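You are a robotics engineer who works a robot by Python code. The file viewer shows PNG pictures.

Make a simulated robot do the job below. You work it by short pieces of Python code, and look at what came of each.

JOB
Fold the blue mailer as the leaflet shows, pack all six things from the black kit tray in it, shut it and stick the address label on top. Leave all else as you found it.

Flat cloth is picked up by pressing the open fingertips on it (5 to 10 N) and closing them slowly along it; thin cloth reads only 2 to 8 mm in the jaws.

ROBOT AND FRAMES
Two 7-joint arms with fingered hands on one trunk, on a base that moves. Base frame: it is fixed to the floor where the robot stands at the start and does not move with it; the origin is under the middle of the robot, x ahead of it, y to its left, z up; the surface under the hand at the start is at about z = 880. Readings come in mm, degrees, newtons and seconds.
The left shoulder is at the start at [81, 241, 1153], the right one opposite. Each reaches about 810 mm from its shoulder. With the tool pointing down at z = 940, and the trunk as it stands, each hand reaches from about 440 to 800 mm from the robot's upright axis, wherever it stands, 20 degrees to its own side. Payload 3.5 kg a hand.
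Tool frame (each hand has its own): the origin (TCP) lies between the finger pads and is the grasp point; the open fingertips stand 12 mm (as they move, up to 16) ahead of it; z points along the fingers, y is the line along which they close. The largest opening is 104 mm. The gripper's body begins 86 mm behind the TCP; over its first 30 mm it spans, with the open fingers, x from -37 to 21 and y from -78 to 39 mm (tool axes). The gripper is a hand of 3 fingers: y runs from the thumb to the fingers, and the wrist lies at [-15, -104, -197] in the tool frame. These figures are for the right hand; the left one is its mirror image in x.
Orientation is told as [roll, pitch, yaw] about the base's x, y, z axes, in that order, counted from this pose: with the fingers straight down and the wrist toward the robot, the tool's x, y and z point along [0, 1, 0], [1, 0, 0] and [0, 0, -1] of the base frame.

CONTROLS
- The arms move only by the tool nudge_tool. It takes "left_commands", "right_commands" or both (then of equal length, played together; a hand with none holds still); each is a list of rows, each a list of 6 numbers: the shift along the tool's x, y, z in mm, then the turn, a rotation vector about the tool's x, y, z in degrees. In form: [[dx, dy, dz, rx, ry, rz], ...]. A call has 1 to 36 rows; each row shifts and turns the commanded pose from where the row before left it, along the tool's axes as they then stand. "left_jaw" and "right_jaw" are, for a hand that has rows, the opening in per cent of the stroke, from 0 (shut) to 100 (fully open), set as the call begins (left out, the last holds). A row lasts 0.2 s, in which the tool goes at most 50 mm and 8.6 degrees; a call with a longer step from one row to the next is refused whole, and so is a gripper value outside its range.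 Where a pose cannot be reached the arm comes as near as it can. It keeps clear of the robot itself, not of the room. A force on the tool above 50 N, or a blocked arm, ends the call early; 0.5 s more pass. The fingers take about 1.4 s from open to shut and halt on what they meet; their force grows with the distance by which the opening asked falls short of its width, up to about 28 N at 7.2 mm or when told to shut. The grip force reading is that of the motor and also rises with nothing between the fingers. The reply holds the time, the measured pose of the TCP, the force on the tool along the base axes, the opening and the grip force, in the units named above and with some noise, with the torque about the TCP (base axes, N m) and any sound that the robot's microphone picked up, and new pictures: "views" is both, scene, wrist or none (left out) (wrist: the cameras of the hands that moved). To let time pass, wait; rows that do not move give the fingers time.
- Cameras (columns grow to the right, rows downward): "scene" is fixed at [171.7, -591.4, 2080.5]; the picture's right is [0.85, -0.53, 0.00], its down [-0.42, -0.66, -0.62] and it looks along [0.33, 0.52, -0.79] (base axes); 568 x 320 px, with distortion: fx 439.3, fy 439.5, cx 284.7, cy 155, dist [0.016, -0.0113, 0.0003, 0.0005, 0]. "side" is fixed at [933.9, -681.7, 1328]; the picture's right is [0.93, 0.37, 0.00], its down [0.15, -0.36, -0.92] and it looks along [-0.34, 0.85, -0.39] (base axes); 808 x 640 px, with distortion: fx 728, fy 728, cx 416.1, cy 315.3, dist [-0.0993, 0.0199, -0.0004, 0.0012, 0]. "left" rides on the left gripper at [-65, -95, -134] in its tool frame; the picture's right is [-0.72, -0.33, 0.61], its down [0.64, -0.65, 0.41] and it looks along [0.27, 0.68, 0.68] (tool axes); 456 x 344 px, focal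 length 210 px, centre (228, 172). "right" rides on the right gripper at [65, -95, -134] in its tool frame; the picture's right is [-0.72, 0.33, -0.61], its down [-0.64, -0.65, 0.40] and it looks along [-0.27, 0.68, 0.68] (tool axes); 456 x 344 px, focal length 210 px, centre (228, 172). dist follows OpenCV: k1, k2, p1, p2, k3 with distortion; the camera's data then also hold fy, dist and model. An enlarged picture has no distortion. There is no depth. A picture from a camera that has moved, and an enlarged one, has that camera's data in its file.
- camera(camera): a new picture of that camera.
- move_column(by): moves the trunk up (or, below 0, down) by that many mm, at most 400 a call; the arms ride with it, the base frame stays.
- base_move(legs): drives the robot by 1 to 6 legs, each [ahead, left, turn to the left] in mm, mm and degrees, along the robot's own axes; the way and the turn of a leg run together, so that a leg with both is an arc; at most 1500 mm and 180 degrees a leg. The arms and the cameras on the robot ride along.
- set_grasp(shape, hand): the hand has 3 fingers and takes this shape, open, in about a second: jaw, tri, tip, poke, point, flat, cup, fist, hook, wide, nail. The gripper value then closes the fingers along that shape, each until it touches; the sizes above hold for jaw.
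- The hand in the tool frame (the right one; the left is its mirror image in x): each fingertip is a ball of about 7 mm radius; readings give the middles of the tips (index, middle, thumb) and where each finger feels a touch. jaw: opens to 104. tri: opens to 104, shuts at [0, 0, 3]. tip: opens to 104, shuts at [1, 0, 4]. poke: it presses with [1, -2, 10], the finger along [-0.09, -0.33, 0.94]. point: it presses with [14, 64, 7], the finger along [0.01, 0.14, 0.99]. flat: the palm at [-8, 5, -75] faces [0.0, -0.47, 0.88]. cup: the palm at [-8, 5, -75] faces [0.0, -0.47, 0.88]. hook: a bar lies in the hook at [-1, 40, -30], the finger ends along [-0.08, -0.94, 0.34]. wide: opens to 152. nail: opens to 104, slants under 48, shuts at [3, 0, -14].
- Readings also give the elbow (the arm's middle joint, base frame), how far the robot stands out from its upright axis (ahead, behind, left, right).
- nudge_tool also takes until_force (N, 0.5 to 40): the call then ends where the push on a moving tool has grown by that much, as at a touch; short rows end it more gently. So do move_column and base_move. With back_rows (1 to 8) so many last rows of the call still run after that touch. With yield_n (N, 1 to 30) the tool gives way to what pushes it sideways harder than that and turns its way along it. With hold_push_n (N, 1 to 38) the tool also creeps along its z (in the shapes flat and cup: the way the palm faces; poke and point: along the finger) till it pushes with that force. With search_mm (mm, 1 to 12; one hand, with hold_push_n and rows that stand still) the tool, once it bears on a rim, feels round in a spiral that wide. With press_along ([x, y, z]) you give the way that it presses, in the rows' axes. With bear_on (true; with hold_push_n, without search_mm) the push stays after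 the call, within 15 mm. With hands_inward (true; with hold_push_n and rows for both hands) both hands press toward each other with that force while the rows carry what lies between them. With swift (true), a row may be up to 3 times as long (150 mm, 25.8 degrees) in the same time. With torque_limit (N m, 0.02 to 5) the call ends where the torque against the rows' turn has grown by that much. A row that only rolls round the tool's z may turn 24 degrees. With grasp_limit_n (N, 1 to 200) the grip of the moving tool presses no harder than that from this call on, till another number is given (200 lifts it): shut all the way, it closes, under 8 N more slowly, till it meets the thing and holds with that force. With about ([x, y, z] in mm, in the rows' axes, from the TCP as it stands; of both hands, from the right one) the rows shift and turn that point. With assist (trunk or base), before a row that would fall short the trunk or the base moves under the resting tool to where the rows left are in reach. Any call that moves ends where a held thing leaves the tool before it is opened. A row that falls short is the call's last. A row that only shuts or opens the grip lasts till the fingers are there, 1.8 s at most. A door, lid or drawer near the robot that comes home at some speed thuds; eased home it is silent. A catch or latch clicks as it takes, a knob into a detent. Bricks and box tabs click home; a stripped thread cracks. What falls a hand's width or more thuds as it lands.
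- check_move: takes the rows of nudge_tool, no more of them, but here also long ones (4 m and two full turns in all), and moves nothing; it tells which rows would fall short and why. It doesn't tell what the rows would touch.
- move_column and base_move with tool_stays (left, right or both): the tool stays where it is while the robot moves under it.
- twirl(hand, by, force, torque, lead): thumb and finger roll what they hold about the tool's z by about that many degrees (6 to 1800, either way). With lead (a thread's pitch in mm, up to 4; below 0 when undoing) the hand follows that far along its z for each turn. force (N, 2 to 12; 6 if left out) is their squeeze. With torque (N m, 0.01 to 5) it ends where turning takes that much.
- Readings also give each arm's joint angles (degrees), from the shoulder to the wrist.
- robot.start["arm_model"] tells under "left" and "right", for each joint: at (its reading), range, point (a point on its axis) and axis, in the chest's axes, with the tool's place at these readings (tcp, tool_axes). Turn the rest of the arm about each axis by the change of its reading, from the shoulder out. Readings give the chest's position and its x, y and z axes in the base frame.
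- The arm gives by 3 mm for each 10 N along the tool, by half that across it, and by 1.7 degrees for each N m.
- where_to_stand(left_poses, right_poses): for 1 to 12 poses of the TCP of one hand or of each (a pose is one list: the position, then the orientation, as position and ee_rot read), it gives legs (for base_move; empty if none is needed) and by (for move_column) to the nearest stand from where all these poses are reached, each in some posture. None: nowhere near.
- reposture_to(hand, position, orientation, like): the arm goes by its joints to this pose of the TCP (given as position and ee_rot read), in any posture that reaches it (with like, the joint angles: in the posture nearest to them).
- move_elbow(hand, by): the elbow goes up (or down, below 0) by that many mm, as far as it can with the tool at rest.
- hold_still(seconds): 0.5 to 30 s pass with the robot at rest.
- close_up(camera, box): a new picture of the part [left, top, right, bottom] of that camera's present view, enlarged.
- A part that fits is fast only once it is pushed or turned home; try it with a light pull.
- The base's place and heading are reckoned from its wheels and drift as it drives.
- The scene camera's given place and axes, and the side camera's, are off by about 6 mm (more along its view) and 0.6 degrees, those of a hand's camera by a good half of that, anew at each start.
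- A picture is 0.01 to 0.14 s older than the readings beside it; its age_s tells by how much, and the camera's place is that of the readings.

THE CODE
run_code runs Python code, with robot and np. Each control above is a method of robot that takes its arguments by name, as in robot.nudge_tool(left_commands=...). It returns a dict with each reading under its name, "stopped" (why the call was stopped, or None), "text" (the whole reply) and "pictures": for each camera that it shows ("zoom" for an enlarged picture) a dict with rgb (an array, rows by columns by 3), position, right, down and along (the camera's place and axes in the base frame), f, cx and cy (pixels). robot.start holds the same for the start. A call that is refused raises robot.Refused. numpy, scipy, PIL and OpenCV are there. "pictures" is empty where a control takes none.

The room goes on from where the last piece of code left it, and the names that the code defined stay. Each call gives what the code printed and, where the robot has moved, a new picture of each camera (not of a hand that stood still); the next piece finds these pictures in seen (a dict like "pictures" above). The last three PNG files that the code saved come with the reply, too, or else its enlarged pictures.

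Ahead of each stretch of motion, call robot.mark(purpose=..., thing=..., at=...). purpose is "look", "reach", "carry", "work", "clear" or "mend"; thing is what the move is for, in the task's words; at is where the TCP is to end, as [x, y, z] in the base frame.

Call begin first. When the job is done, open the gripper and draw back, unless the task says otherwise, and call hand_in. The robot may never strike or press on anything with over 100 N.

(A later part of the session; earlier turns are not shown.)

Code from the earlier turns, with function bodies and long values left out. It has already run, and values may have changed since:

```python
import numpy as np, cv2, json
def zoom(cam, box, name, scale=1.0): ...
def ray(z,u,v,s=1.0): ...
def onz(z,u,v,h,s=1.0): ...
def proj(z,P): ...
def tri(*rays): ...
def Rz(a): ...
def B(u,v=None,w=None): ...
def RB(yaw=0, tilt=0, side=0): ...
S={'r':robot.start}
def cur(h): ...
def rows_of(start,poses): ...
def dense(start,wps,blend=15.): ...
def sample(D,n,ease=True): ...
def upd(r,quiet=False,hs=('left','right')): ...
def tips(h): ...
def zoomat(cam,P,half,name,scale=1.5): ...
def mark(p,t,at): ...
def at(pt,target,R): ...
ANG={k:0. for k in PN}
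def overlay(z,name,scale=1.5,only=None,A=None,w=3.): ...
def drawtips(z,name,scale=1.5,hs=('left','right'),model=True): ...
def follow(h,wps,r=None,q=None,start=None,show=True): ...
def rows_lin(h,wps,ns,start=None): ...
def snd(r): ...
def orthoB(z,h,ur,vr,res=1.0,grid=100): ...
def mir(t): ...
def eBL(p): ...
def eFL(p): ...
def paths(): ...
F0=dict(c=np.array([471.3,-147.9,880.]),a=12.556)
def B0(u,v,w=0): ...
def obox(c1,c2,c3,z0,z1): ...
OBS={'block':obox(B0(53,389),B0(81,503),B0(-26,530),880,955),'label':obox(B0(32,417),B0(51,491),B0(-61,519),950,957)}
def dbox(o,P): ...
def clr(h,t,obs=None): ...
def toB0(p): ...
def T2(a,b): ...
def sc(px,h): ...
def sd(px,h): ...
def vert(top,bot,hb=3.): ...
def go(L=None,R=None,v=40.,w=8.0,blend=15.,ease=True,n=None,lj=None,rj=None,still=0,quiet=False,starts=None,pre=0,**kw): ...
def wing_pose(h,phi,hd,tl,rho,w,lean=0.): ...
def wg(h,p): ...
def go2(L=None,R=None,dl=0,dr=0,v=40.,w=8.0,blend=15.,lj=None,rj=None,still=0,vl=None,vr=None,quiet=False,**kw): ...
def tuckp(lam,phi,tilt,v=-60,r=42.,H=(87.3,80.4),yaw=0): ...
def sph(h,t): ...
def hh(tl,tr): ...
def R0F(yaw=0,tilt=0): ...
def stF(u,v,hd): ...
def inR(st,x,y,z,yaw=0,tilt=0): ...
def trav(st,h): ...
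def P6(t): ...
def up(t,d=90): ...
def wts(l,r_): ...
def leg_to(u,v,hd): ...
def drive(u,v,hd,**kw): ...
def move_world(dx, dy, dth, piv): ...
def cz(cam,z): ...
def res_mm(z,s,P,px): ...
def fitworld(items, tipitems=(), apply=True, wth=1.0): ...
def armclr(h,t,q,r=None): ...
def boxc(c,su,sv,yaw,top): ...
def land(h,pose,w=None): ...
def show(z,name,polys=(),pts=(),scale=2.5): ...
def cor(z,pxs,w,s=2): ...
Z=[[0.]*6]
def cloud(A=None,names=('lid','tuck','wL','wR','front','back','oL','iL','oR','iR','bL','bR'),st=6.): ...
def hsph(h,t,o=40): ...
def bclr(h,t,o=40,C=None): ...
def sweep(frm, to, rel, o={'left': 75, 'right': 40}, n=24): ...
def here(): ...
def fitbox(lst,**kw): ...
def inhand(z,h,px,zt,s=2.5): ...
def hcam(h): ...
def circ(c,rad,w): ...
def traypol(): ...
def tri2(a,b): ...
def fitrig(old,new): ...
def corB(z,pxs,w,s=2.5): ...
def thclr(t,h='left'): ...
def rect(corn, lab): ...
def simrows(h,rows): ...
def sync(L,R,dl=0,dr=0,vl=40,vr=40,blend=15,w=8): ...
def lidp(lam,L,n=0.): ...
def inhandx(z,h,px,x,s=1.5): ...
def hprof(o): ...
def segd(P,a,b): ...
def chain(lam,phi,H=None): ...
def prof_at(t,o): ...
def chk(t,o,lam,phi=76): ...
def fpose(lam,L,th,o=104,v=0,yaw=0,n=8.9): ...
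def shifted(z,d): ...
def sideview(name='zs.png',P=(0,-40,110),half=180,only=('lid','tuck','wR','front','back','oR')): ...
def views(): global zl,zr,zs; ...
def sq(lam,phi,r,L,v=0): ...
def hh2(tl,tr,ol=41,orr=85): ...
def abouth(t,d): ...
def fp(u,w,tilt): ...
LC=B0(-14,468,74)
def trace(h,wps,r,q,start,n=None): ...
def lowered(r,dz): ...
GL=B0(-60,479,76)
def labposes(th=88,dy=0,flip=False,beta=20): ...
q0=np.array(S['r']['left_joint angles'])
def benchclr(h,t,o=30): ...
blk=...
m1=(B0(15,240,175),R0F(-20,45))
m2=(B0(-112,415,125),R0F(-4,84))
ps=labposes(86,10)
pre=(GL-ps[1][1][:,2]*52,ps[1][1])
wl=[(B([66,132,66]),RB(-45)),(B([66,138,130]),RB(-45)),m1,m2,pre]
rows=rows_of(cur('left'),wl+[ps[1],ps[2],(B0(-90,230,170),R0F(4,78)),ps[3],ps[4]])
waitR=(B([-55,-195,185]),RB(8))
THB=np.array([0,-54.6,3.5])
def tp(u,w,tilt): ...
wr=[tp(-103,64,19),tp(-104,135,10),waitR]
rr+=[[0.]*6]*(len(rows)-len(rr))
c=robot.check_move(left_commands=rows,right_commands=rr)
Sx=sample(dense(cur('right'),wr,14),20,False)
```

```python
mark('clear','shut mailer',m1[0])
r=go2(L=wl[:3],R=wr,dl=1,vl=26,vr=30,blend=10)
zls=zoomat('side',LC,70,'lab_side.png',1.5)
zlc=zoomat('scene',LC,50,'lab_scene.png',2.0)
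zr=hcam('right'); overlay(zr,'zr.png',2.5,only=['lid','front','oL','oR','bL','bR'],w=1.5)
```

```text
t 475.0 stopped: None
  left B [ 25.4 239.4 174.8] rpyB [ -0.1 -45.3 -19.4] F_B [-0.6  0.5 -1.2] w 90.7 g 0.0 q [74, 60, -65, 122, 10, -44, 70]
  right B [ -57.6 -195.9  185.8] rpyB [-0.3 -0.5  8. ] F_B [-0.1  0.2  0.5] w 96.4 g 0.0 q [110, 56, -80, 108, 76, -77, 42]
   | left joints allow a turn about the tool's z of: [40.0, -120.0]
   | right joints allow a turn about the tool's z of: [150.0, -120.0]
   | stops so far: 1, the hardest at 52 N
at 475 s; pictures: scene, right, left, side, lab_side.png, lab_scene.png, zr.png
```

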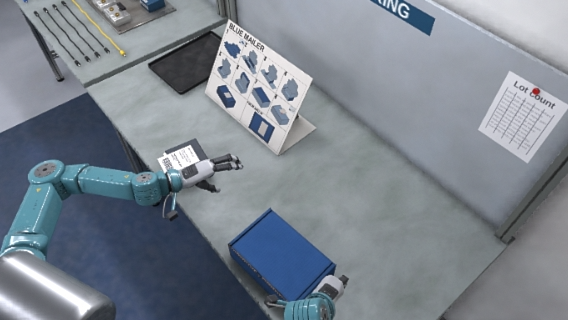

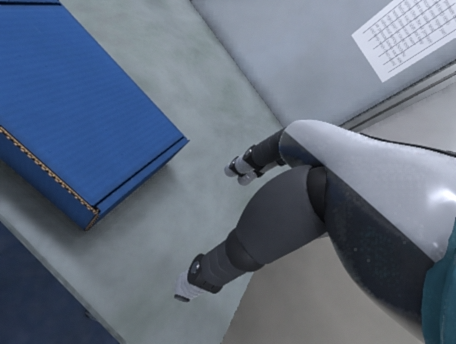

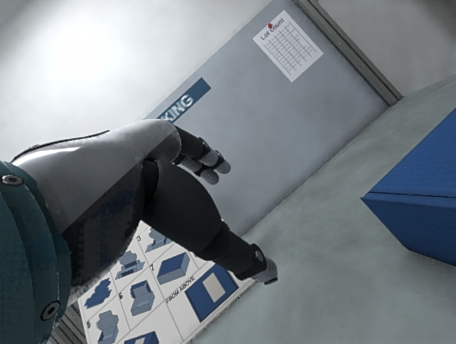

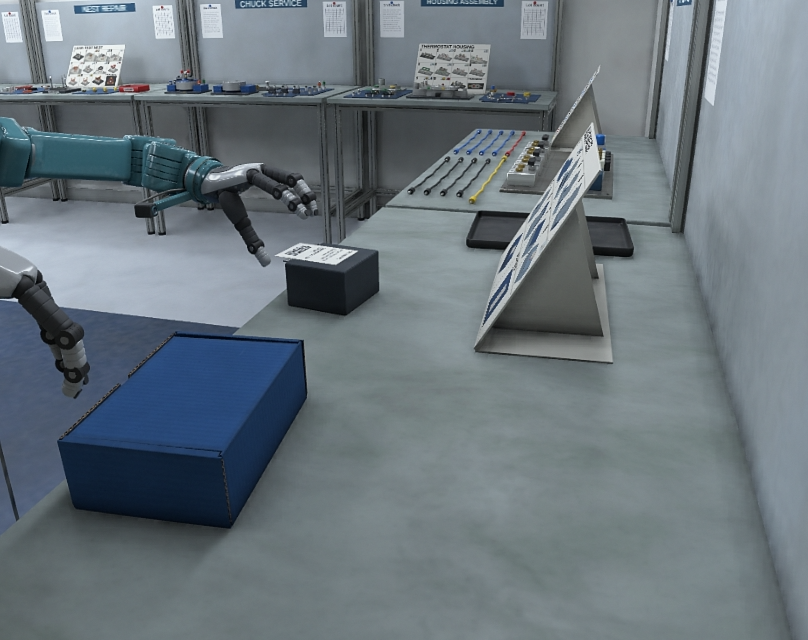

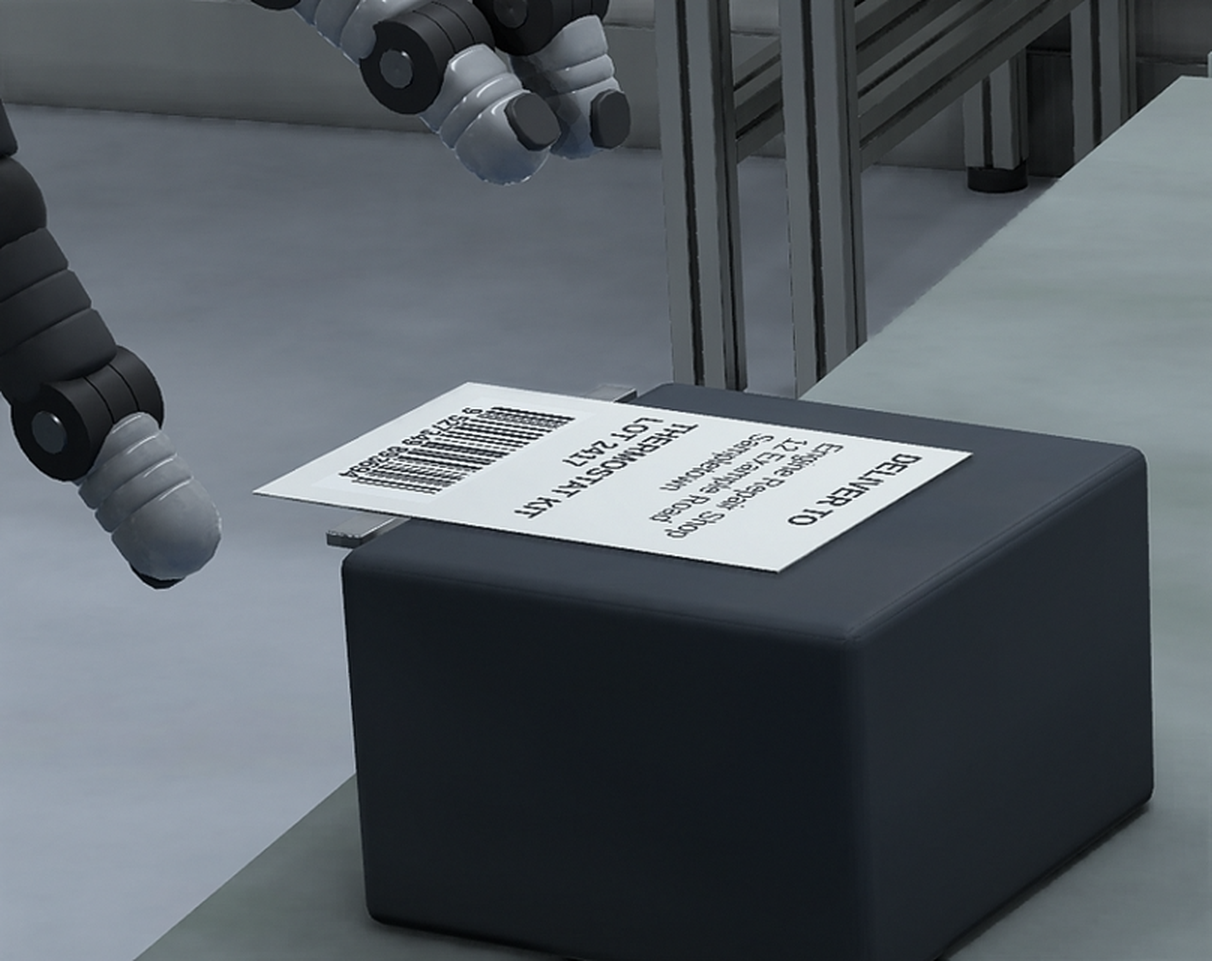

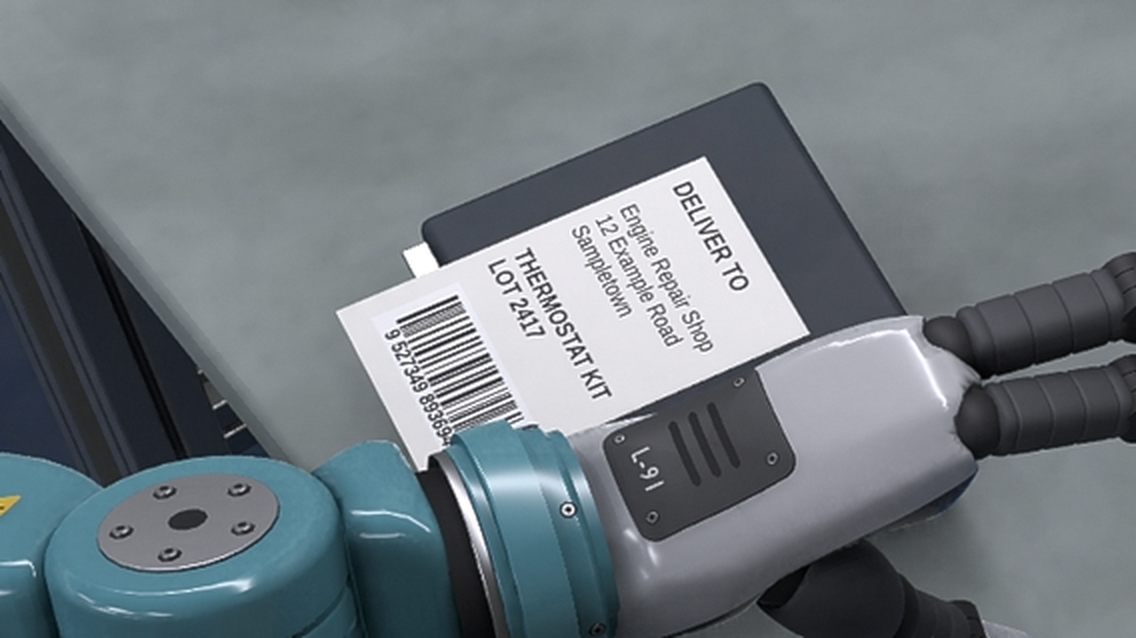

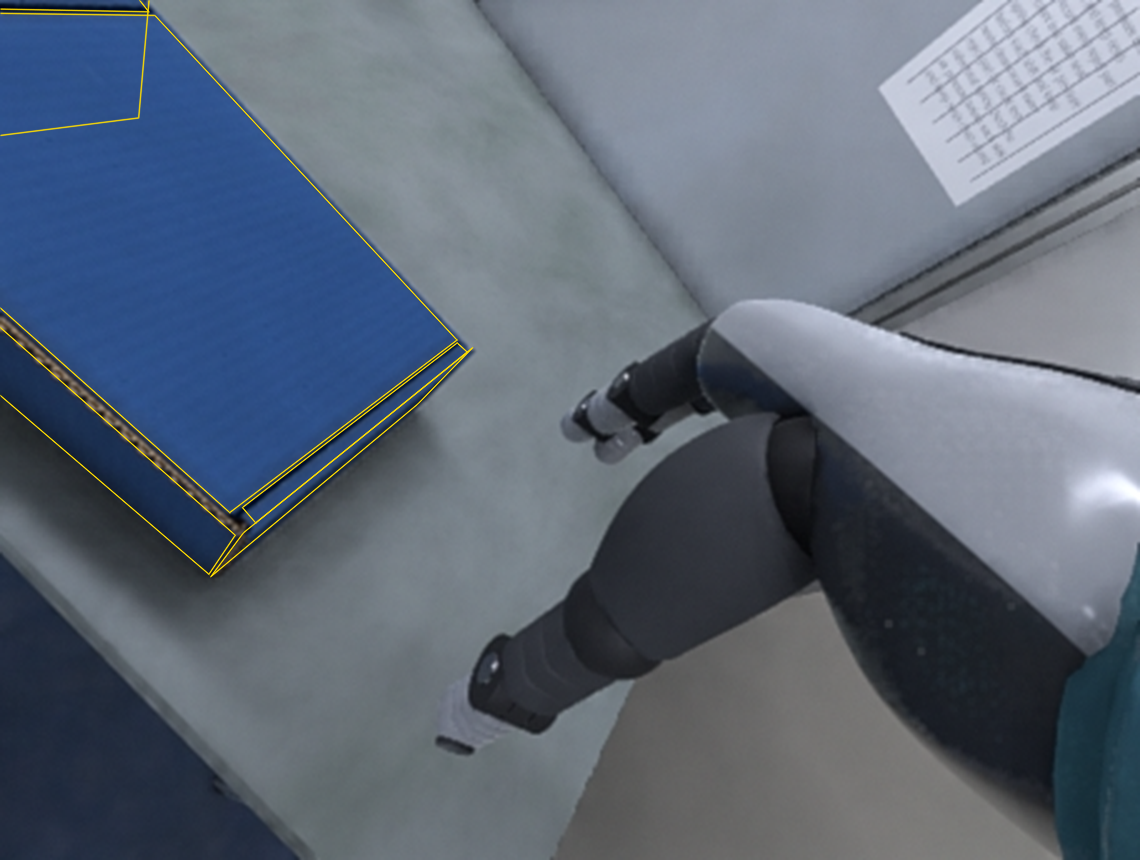

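```python
LB={}
for k,a,b in[('NL',(468,382),(336,312)),('FL',(972,453),(705,156)),('FR',(779,571),(809,333)),('plateL',(598,388),(402,252))]:
    P,e=tri(ray(zls,*a,1.5),ray(zlc,*b,2.0)); LB[k]=P; print(k,np.round(toB0(P),1),e)
LB['NR']=onz(zls,253,493,LB['NL'][2],1.5); print('NR',toB0(LB['NR']),'plateR',toB0(onz(zls,327,531,LB['plateL'][2],1.5)))
T_=tips('left'); print([np.round(toB0(t),1) for t in T_]); print([np.round((proj(zls,t)[0]+0.5)*1.5-0.5) for t in T_])
z2=zoomat('scene',np.mean(T_,0),40,'t.png',2.0); drawtips(z2,'t.png',2.0,hs=('left',),model=False)
drawtips(zls,'t2.png',1.5,hs=('left',),model=False)
```

```text
NL [-59.7 518.8  76.2] [0.6, 0.6]
FL [ 51.  490.4  76.5] [0.2, 0.2]
FR [ 32.3 417.3  76. ] [0.4, 0.4]
plateL [-33.7 523.8  75.2] [0.2, 0.2]
NR [-77.9 445.   76.2] plateR [-57.6 428.4  75.2]
[array([ 48.6, 221.5, 209.2]), array([ 53.4, 237.6, 207.8]), array([-19.6, 252.7, 134.7])]
[array([493., 143.]), array([558., 125.]), array([163., 536.])]
at 475 s; pictures: t.png, t2.png
```

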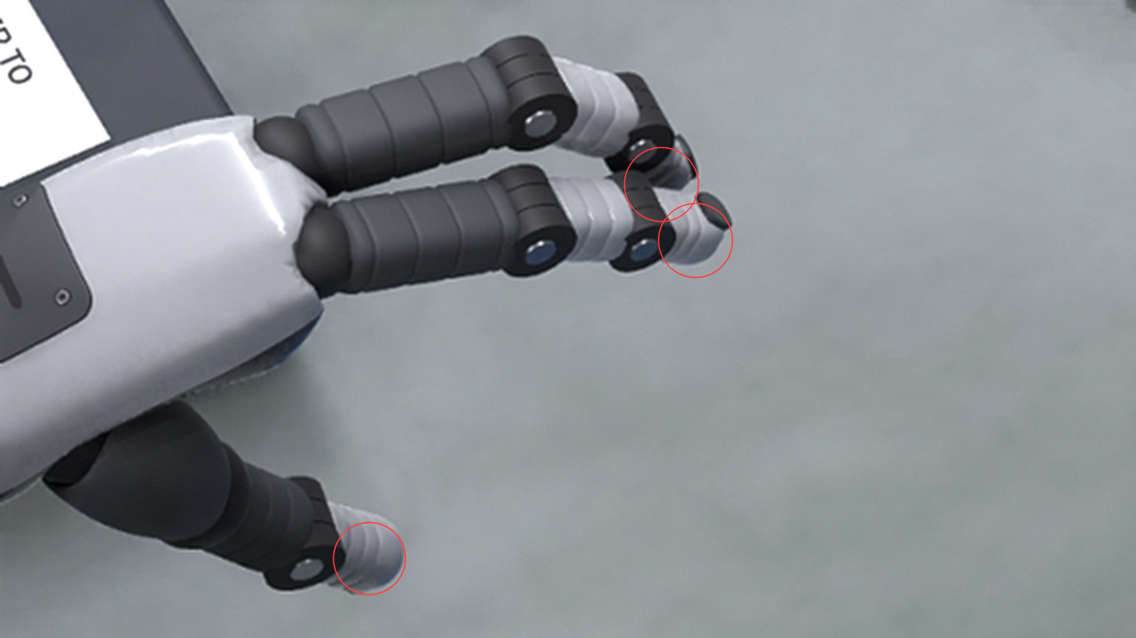

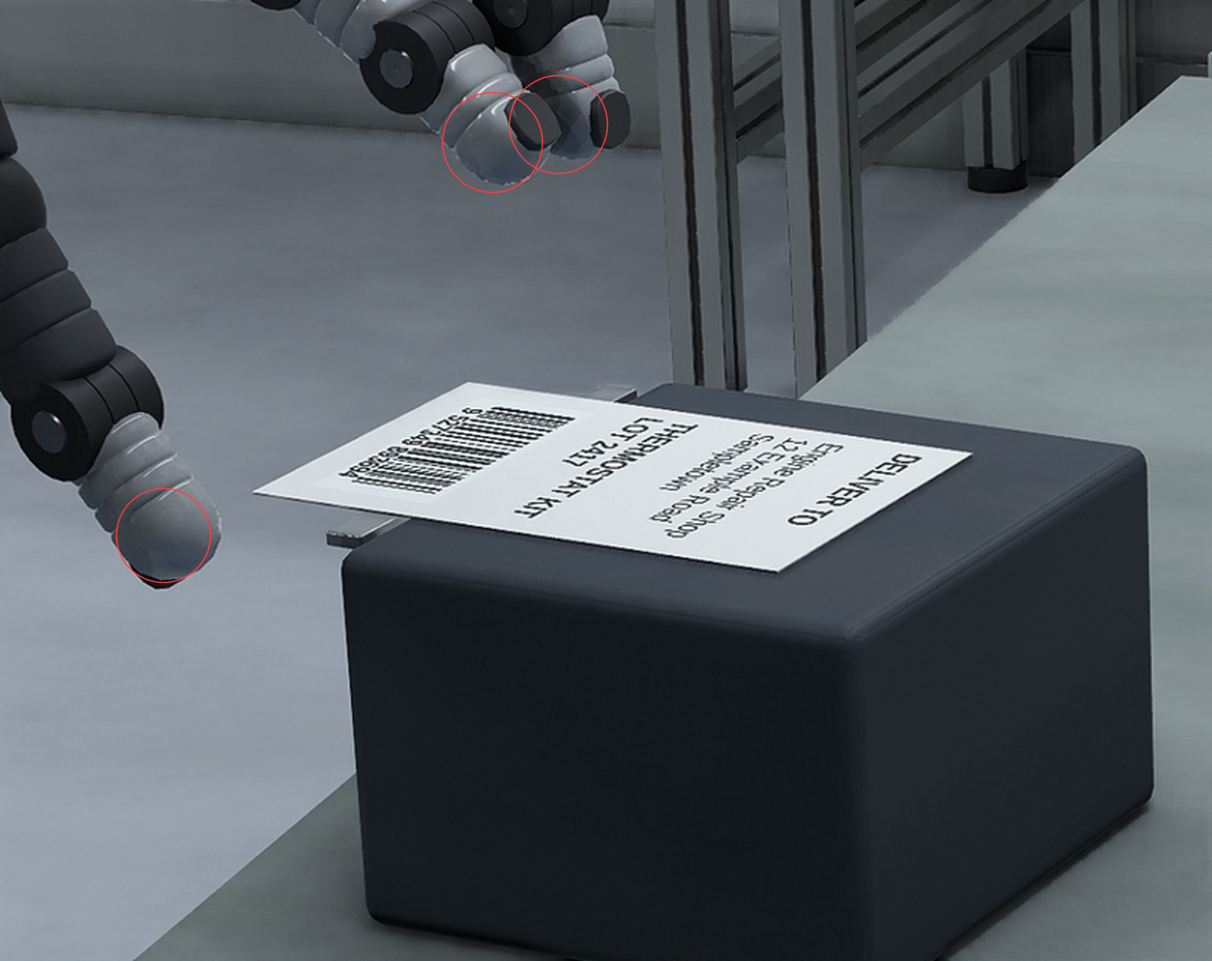

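```python
LY=-14.2; ax=Rz(F0['a']+LY)@np.array([1.,0,0]); lat=Rz(F0['a']+LY)@np.array([0,1.,0])
NE=(LB['NL']+LB['NR'])/2+Rz(F0['a'])@np.array([-0.5,-2.0,-1.0])   # in the left hand's own reckoning
Rg=Rz(10)@R0F(LY,87)
gl=at([1.0,0,3.5],NE+ax*11,Rg)
pre=(gl[0]-Rg[:,2]*34,Rg); pre0=(gl[0]-Rg[:,2]*58,Rg)
wl=[m2,pre0,pre]
Sx=sample(dense(cur('left'),wl,18),24,False); print([blk(t) for t in Sx],[benchclr('left',t) for t in Sx])
c=robot.check_move(left_commands=rows_of(cur('left'),wl+[gl])); print(c['text'])
mark('reach','address label',gl[0])
r=go(L=wl,v=28,blend=18,lj=21)
print(toB0(cur('left')[0]),toB0(pre[0]),r['left_fingertips'])
zls=zoomat('side',NE,70,'lab_side.png',1.5); drawtips(zls,'lab_side.png',1.5,hs=('left',),model=False)
zlc=zoomat('scene',NE,45,'lab_scene.png',2.0); drawtips(zlc,'lab_scene.png',2.0,hs=('left',),model=False)
labp=[NE+lat*38,NE+lat*38+ax*114,NE-lat*38+ax*114,NE-lat*38]
zl=hcam('left'); show(zl,'zl.png',[labp],land('left',gl))
```

```text
[156, 147, 138, 129, 120, 111, 102, 93, 84, 76, 67, 60, 55, 52, 51, 43, 36, 30, 27, 28, 31, 31, 27, 19] [145, 142, 138, 135, 131, 128, 125, 121, 118, 113, 109, 106, 102, 99, 97, 94, 89, 84, 77, 70, 64, 57, 51, 45]
every row is in reach
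left fingertips at the last pose, as now bent (base frame): [[323.0, 277.0, 1007.0], [322.0, 294.0, 1006.0], [316.0, 282.0, 902.0]]
t 478.2 stopped: None
  left B [-82.3 477.4  76.5] rpyB [  1.8 -86.7  -5.8] F_B [-0.4  0.5  0.5] w 32.7 g 0.1 q [26, 78, -66, 103, -93, -83, 157]
   | left joints allow a turn about the tool's z of: [200.0, -40.0]
   | stops so far: 1, the hardest at 52 N
[-92.8 478.9  76.5] [-96.  479.   77.1] [[-5.5, 23.0, 4.0], [11.1, 22.3, 4.7], [0.0, -23.7, 3.5]]
at 478 s; pictures: scene, left, side, lab_side.png, lab_scene.png, zl.png
```

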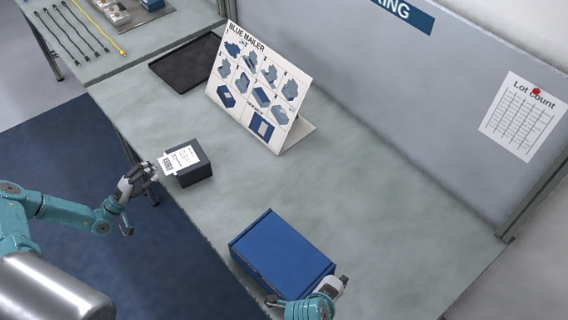

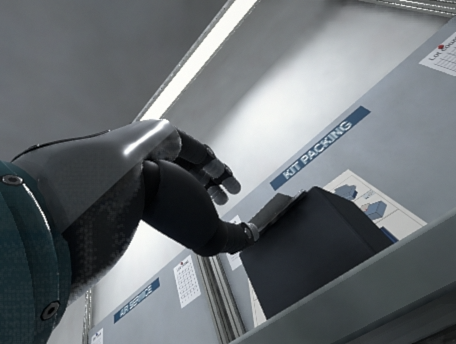

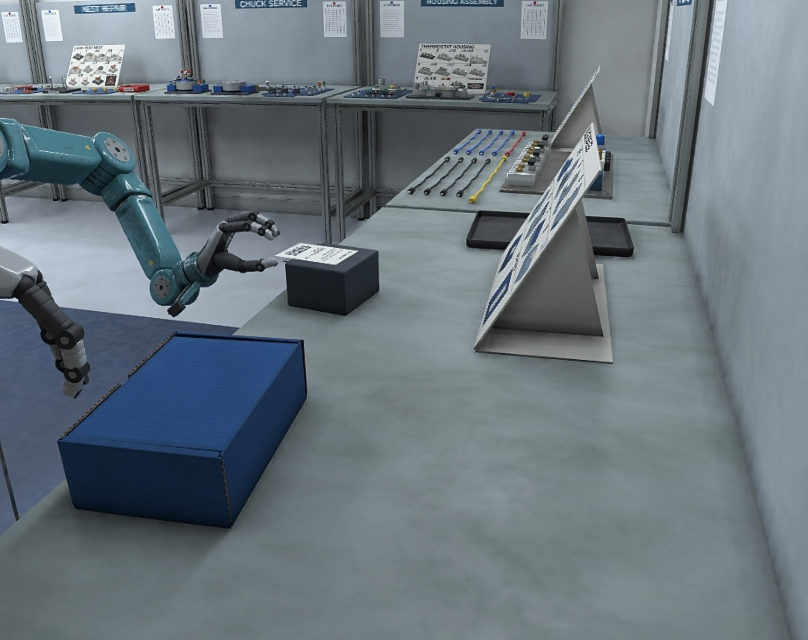

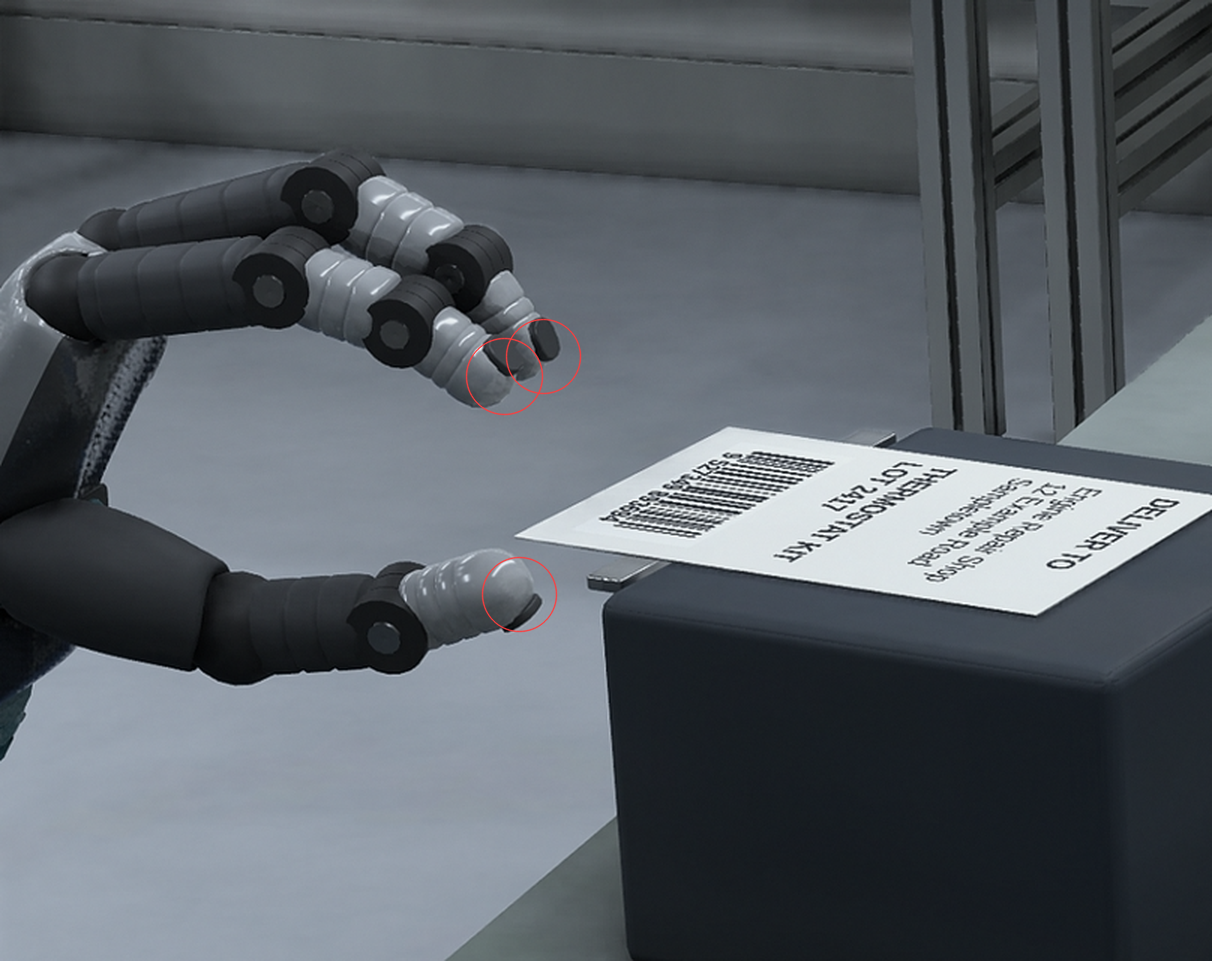

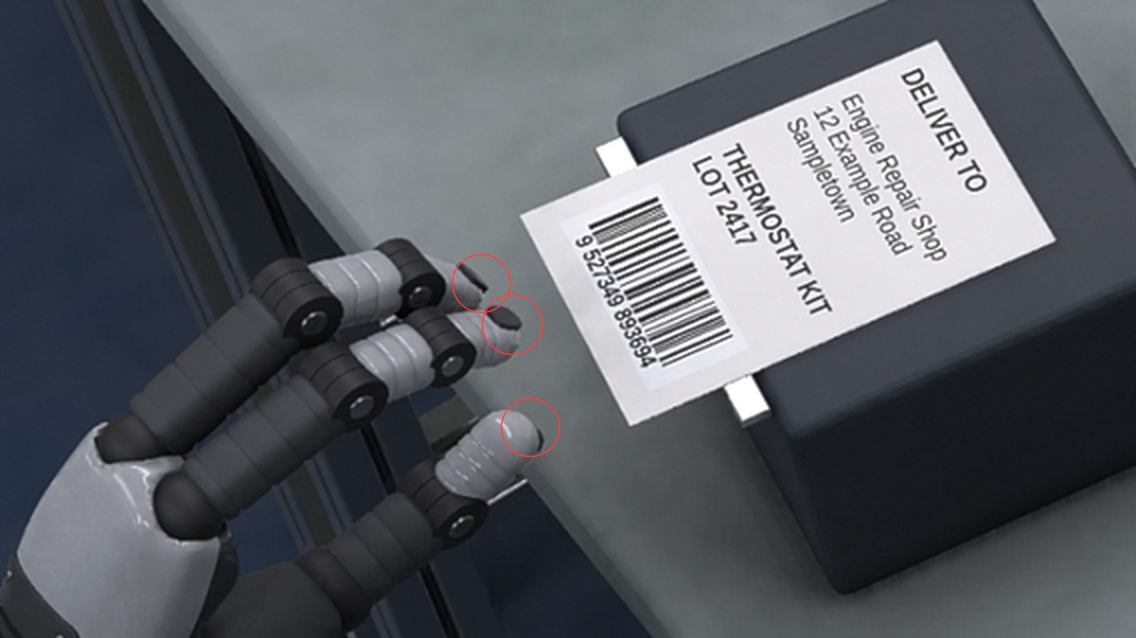

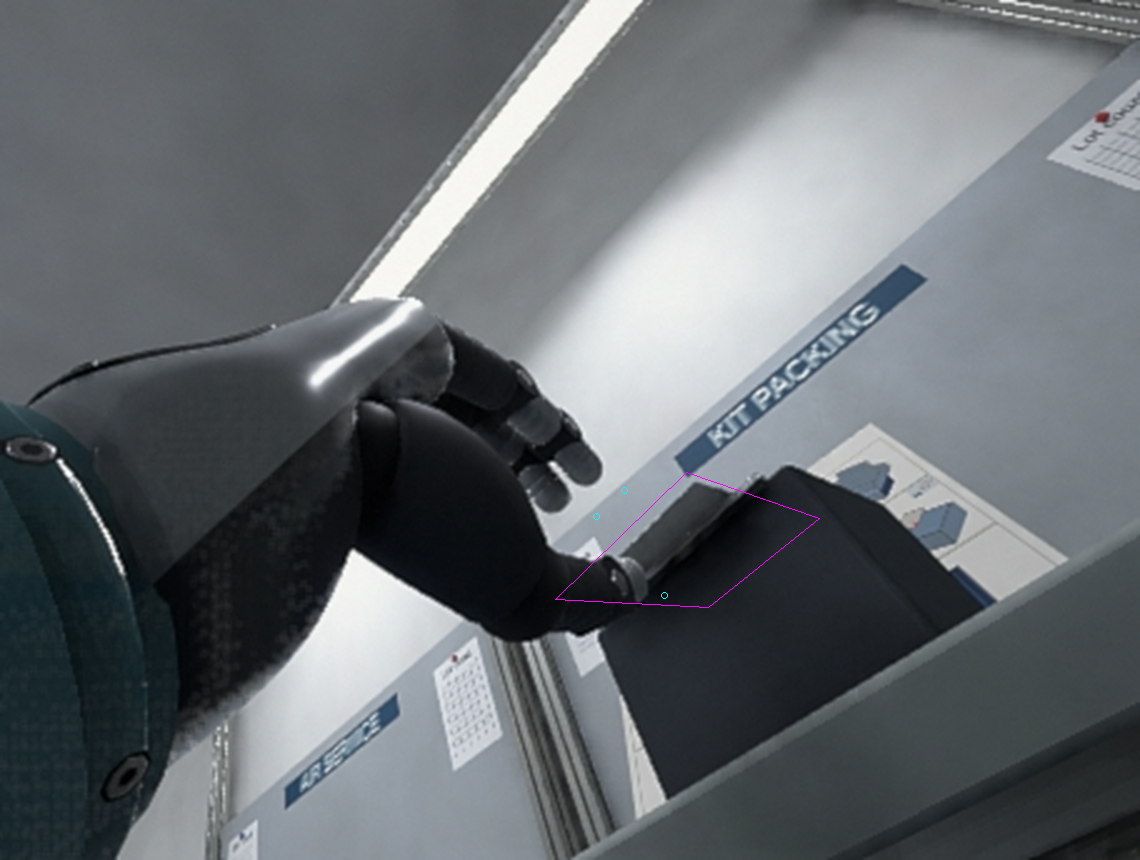

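```python
T_=tips('left'); off=[]
for i,a,b in[(2,(497,585),(507,438)),(0,(481,371),(489,337))]:
    P,e=tri(ray(zls,*a,1.5),ray(zlc,*b,2.0)); off.append(P-T_[i]); print(np.round((P-T_[i])@Rz(F0['a']),1),e)
off=np.mean(off,0)
NE=(LB['NL']+LB['NR'])/2-off
print('NE',toB0(NE),'hand camera says NR',toB0(onz(zl,697,482,NE[2],2.5)),'fixed',toB0(LB['NR']-off))
gl=at([1.0,0,3.7],NE+ax*11,Rg)
r=go(L=[gl],v=6,until_force=3)
print(toB0(cur('left')[0]),toB0(gl[0]))
zls=zoomat('side',NE,70,'lab_side.png',1.5); drawtips(zls,'lab_side.png',1.5,hs=('left',),model=False)
zlc=zoomat('scene',NE,45,'lab_scene.png',2.0); drawtips(zlc,'lab_scene.png',2.0,hs=('left',),model=False)
zl=cz('left',zoom('left',[180,130,340,270],'zl.png',2.5))
```

```text
[-5.7  1.6  0.7] [0.6, 0.6]
[-5.8  1.4  0. ] [0.5, 0.5]
NE [-63.1 480.4  75.8] hand camera says NR [-67.7 443.3  75.8] fixed [-72.2 443.5  75.8]
t 480.3 stopped: None
  left B [-47.2 474.7  77.9] rpyB [ -4.5 -87.3   0.9] F_B [-0.4 -0.  -0.4] w 32.7 g 0.1 q [29, 74, -64, 98, -93, -78, 158]
   | left joints allow a turn about the tool's z of: [200.0, -220.0]
   | stops so far: 1, the hardest at 52 N
[-57.8 476.   77.9] [-56.2 476.9  76. ]
at 480 s; pictures: scene, left, side, lab_side.png, lab_scene.png, zl.png
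```

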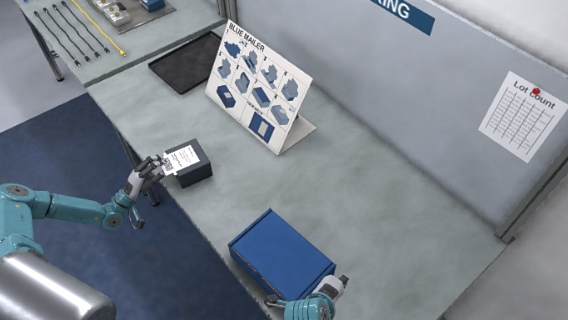

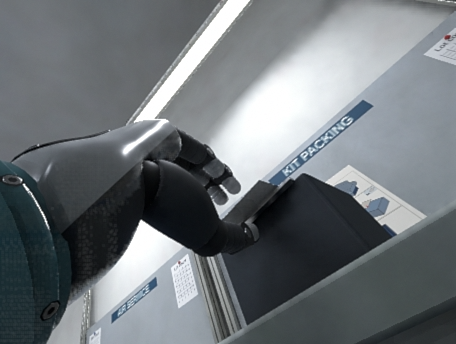

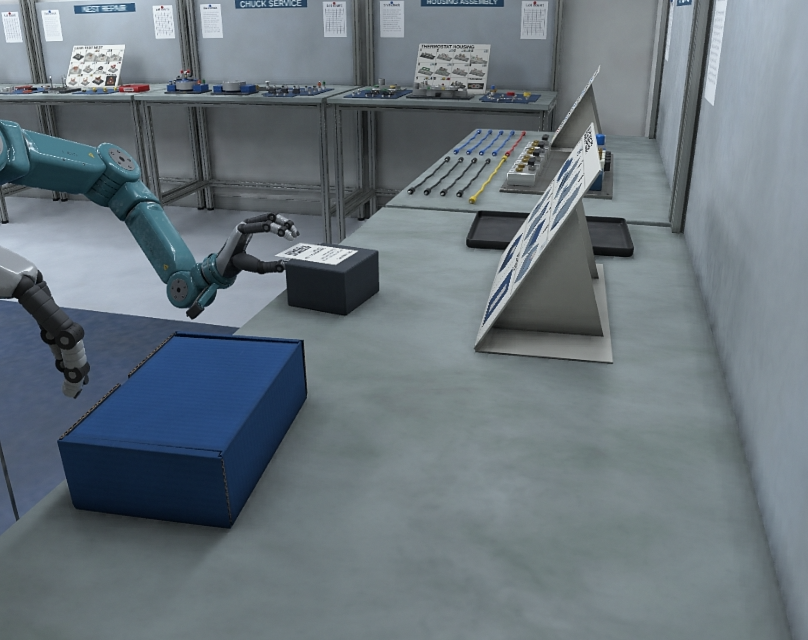

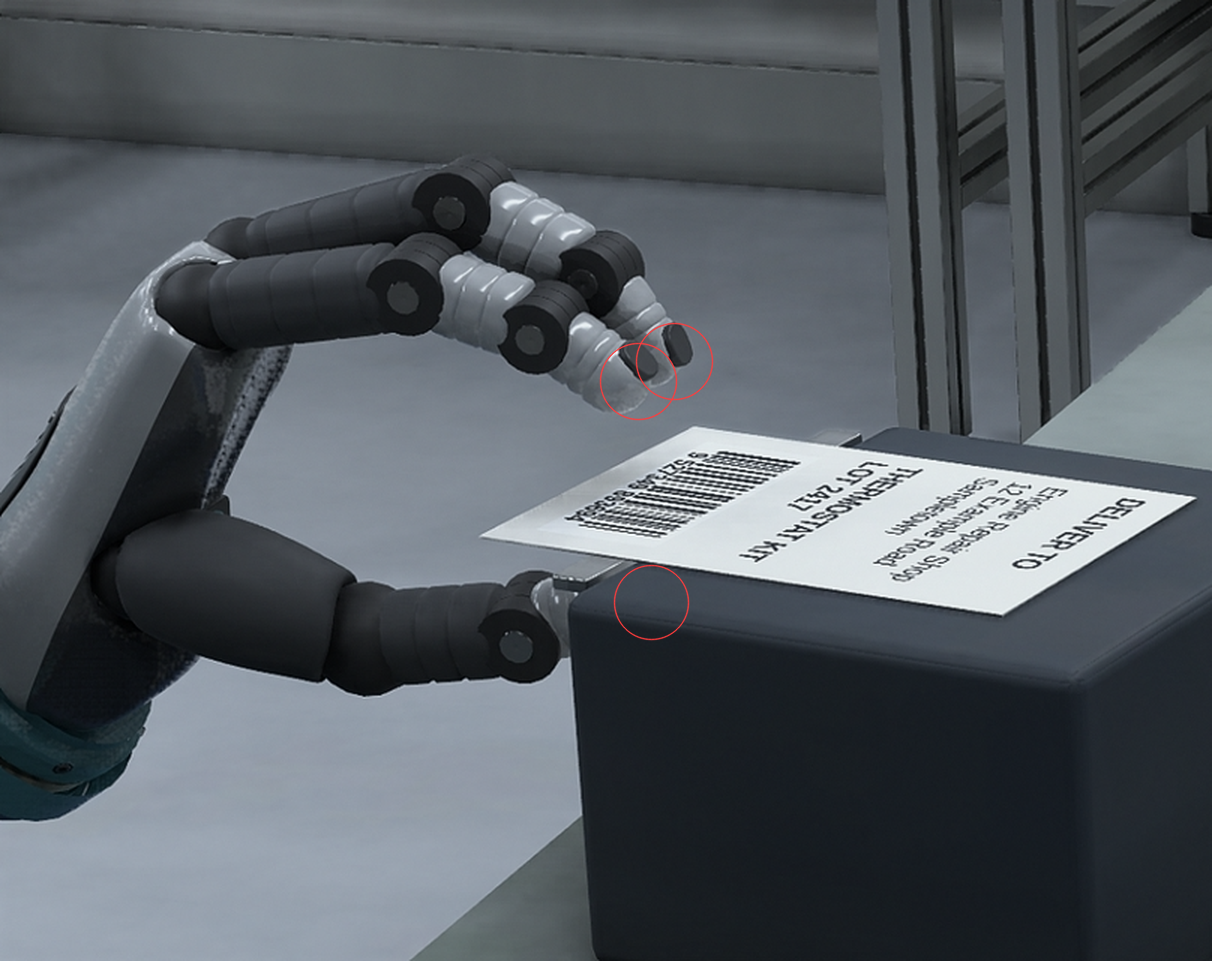

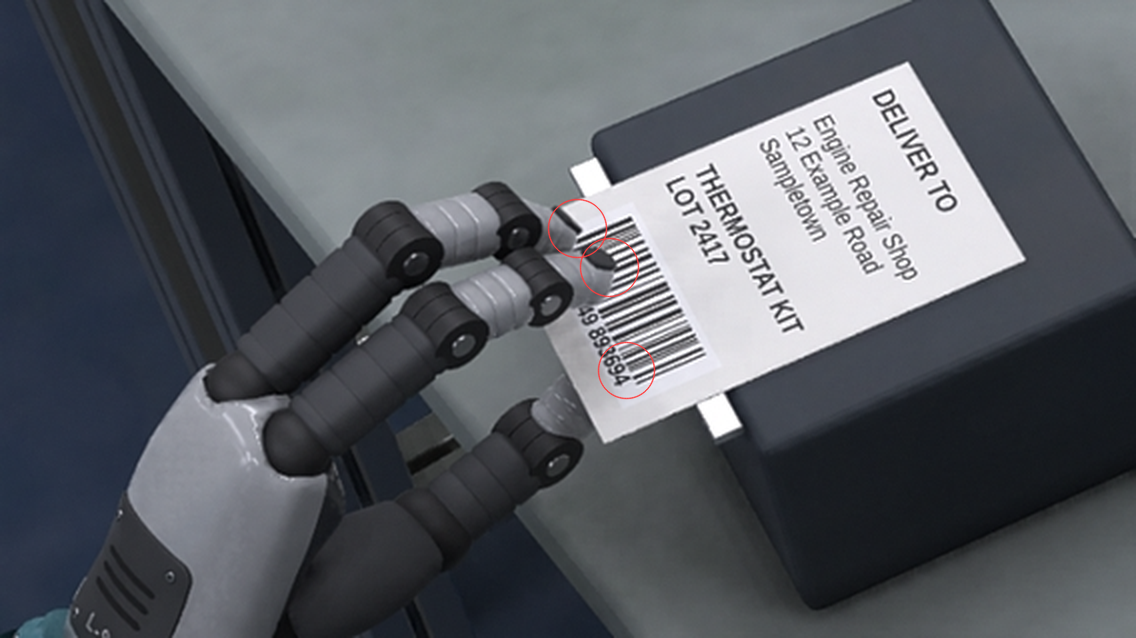

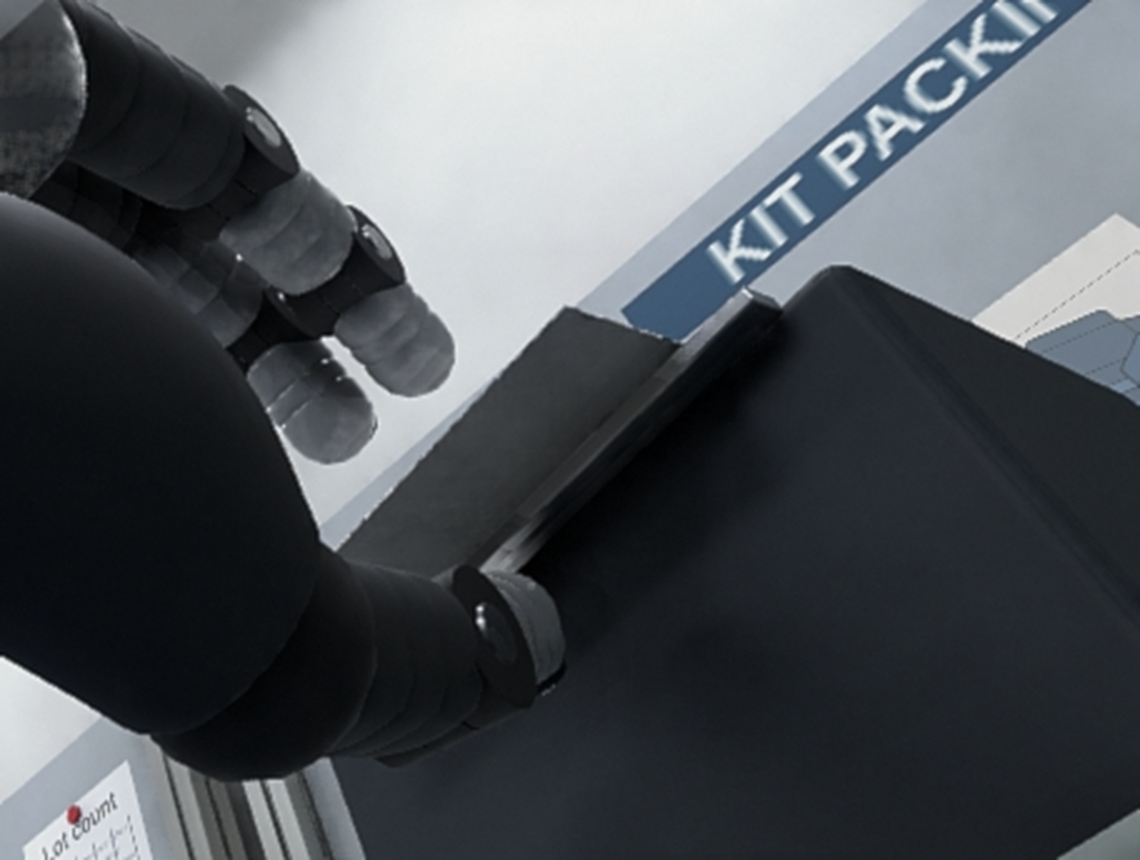

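```python
T_=tips('left'); P,e=tri(ray(zls,617,376,1.5),ray(zlc,587,279,2.0)); o2=P-T_[0]; print(np.round(o2@Rz(F0['a']),1),e)
NEf=(LB['NL']+LB['NR'])/2
print('fixed cams: tips along/lat/up from the near edge',[np.round([(t+o2-NEf)@ax,(t+o2-NEf)@lat,(t+o2-NEf)[2]],1) for t in T_])
for w in(74,76,78):
    a=onz(zl,567,308,880+w,2.5); b=onz(zl,336,553,880+w,2.5); c=onz(zl,748,289,880+w-1,2.5); d=onz(zl,679,343,880+w,2.5)
    print(w,'hand cam: tips along',[round((t-a)@ax,1) for t in T_],'lat from centre',[round((t-a)@lat-38,1) for t in T_],'edge skew',round((b-a)@ax,1),'plate',round((c-a)@ax,1),round((c-a)@lat,1),'side',round((d-a)@lat,1))
```

```text
[-5.4  1.8 -0.1] [0.7, 0.7]
fixed cams: tips along/lat/up from the near edge [array([12.4, -7. , 24.4]), array([10.1,  9.4, 23.6]), array([  8.8,  -2.3, -22.2])]
74 hand cam: tips along [np.float64(10.8), np.float64(8.6), np.float64(7.3)] lat from centre [np.float64(-7.8), np.float64(8.6), np.float64(-3.1)] edge skew 1.2 plate 24.0 -12.6 side -0.8
76 hand cam: tips along [np.float64(8.2), np.float64(5.9), np.float64(4.6)] lat from centre [np.float64(-9.0), np.float64(7.5), np.float64(-4.2)] edge skew 1.2 plate 24.6 -12.9 side -0.8
78 hand cam: tips along [np.float64(5.5), np.float64(3.2), np.float64(1.9)] lat from centre [np.float64(-10.2), np.float64(6.3), np.float64(-5.4)] edge skew 1.2 plate 25.1 -13.2 side -0.9
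at 480 s; pictures: none, as the robot has not moved
```

```python
p,R=cur('left'); d=R.T@(ax*2.5+lat*1.0+np.array([0,0,-1.0]))
r=upd(robot.nudge_tool(left_commands=[[*map(float,d),0,0,0]]+Z*5,left_jaw=0,grasp_limit_n=16),hs=['left'])
print(r['left_fingertips'])
zls=zoomat('side',NE+ax*30,70,'lab_side.png',1.5)
zl=cz('left',zoom('left',[180,130,340,270],'zl.png',2.0))
```

```text
t 481.9 stopped: None
  left B [-46.  475.7  77.9] rpyB [ -3.7 -87.2   0.3] F_B [-0.5 -0.9  1.5] w 0.1 g 0.4 q [30, 73, -64, 97, -93, -78, 158]
   | left_mean force: [-0.02, -0.05, 0.56]
   | left_touch: [[-6.0, -0.6, 5.6], [11.3, 0.3, 5.2], [1.2, -1.8, 2.6]]
   | right_mean force: [0.0, 0.02, -0.02]
   | left joints allow a turn about the tool's z of: [200.0, -220.0]
   | stops so far: 1, the hardest at 52 N
[[-5.4, 4.2, 5.2], [10.8, 5.8, 4.8], [0.3, -8.1, 3.1]]
at 482 s; pictures: scene, left, side, lab_side.png, zl.png
```

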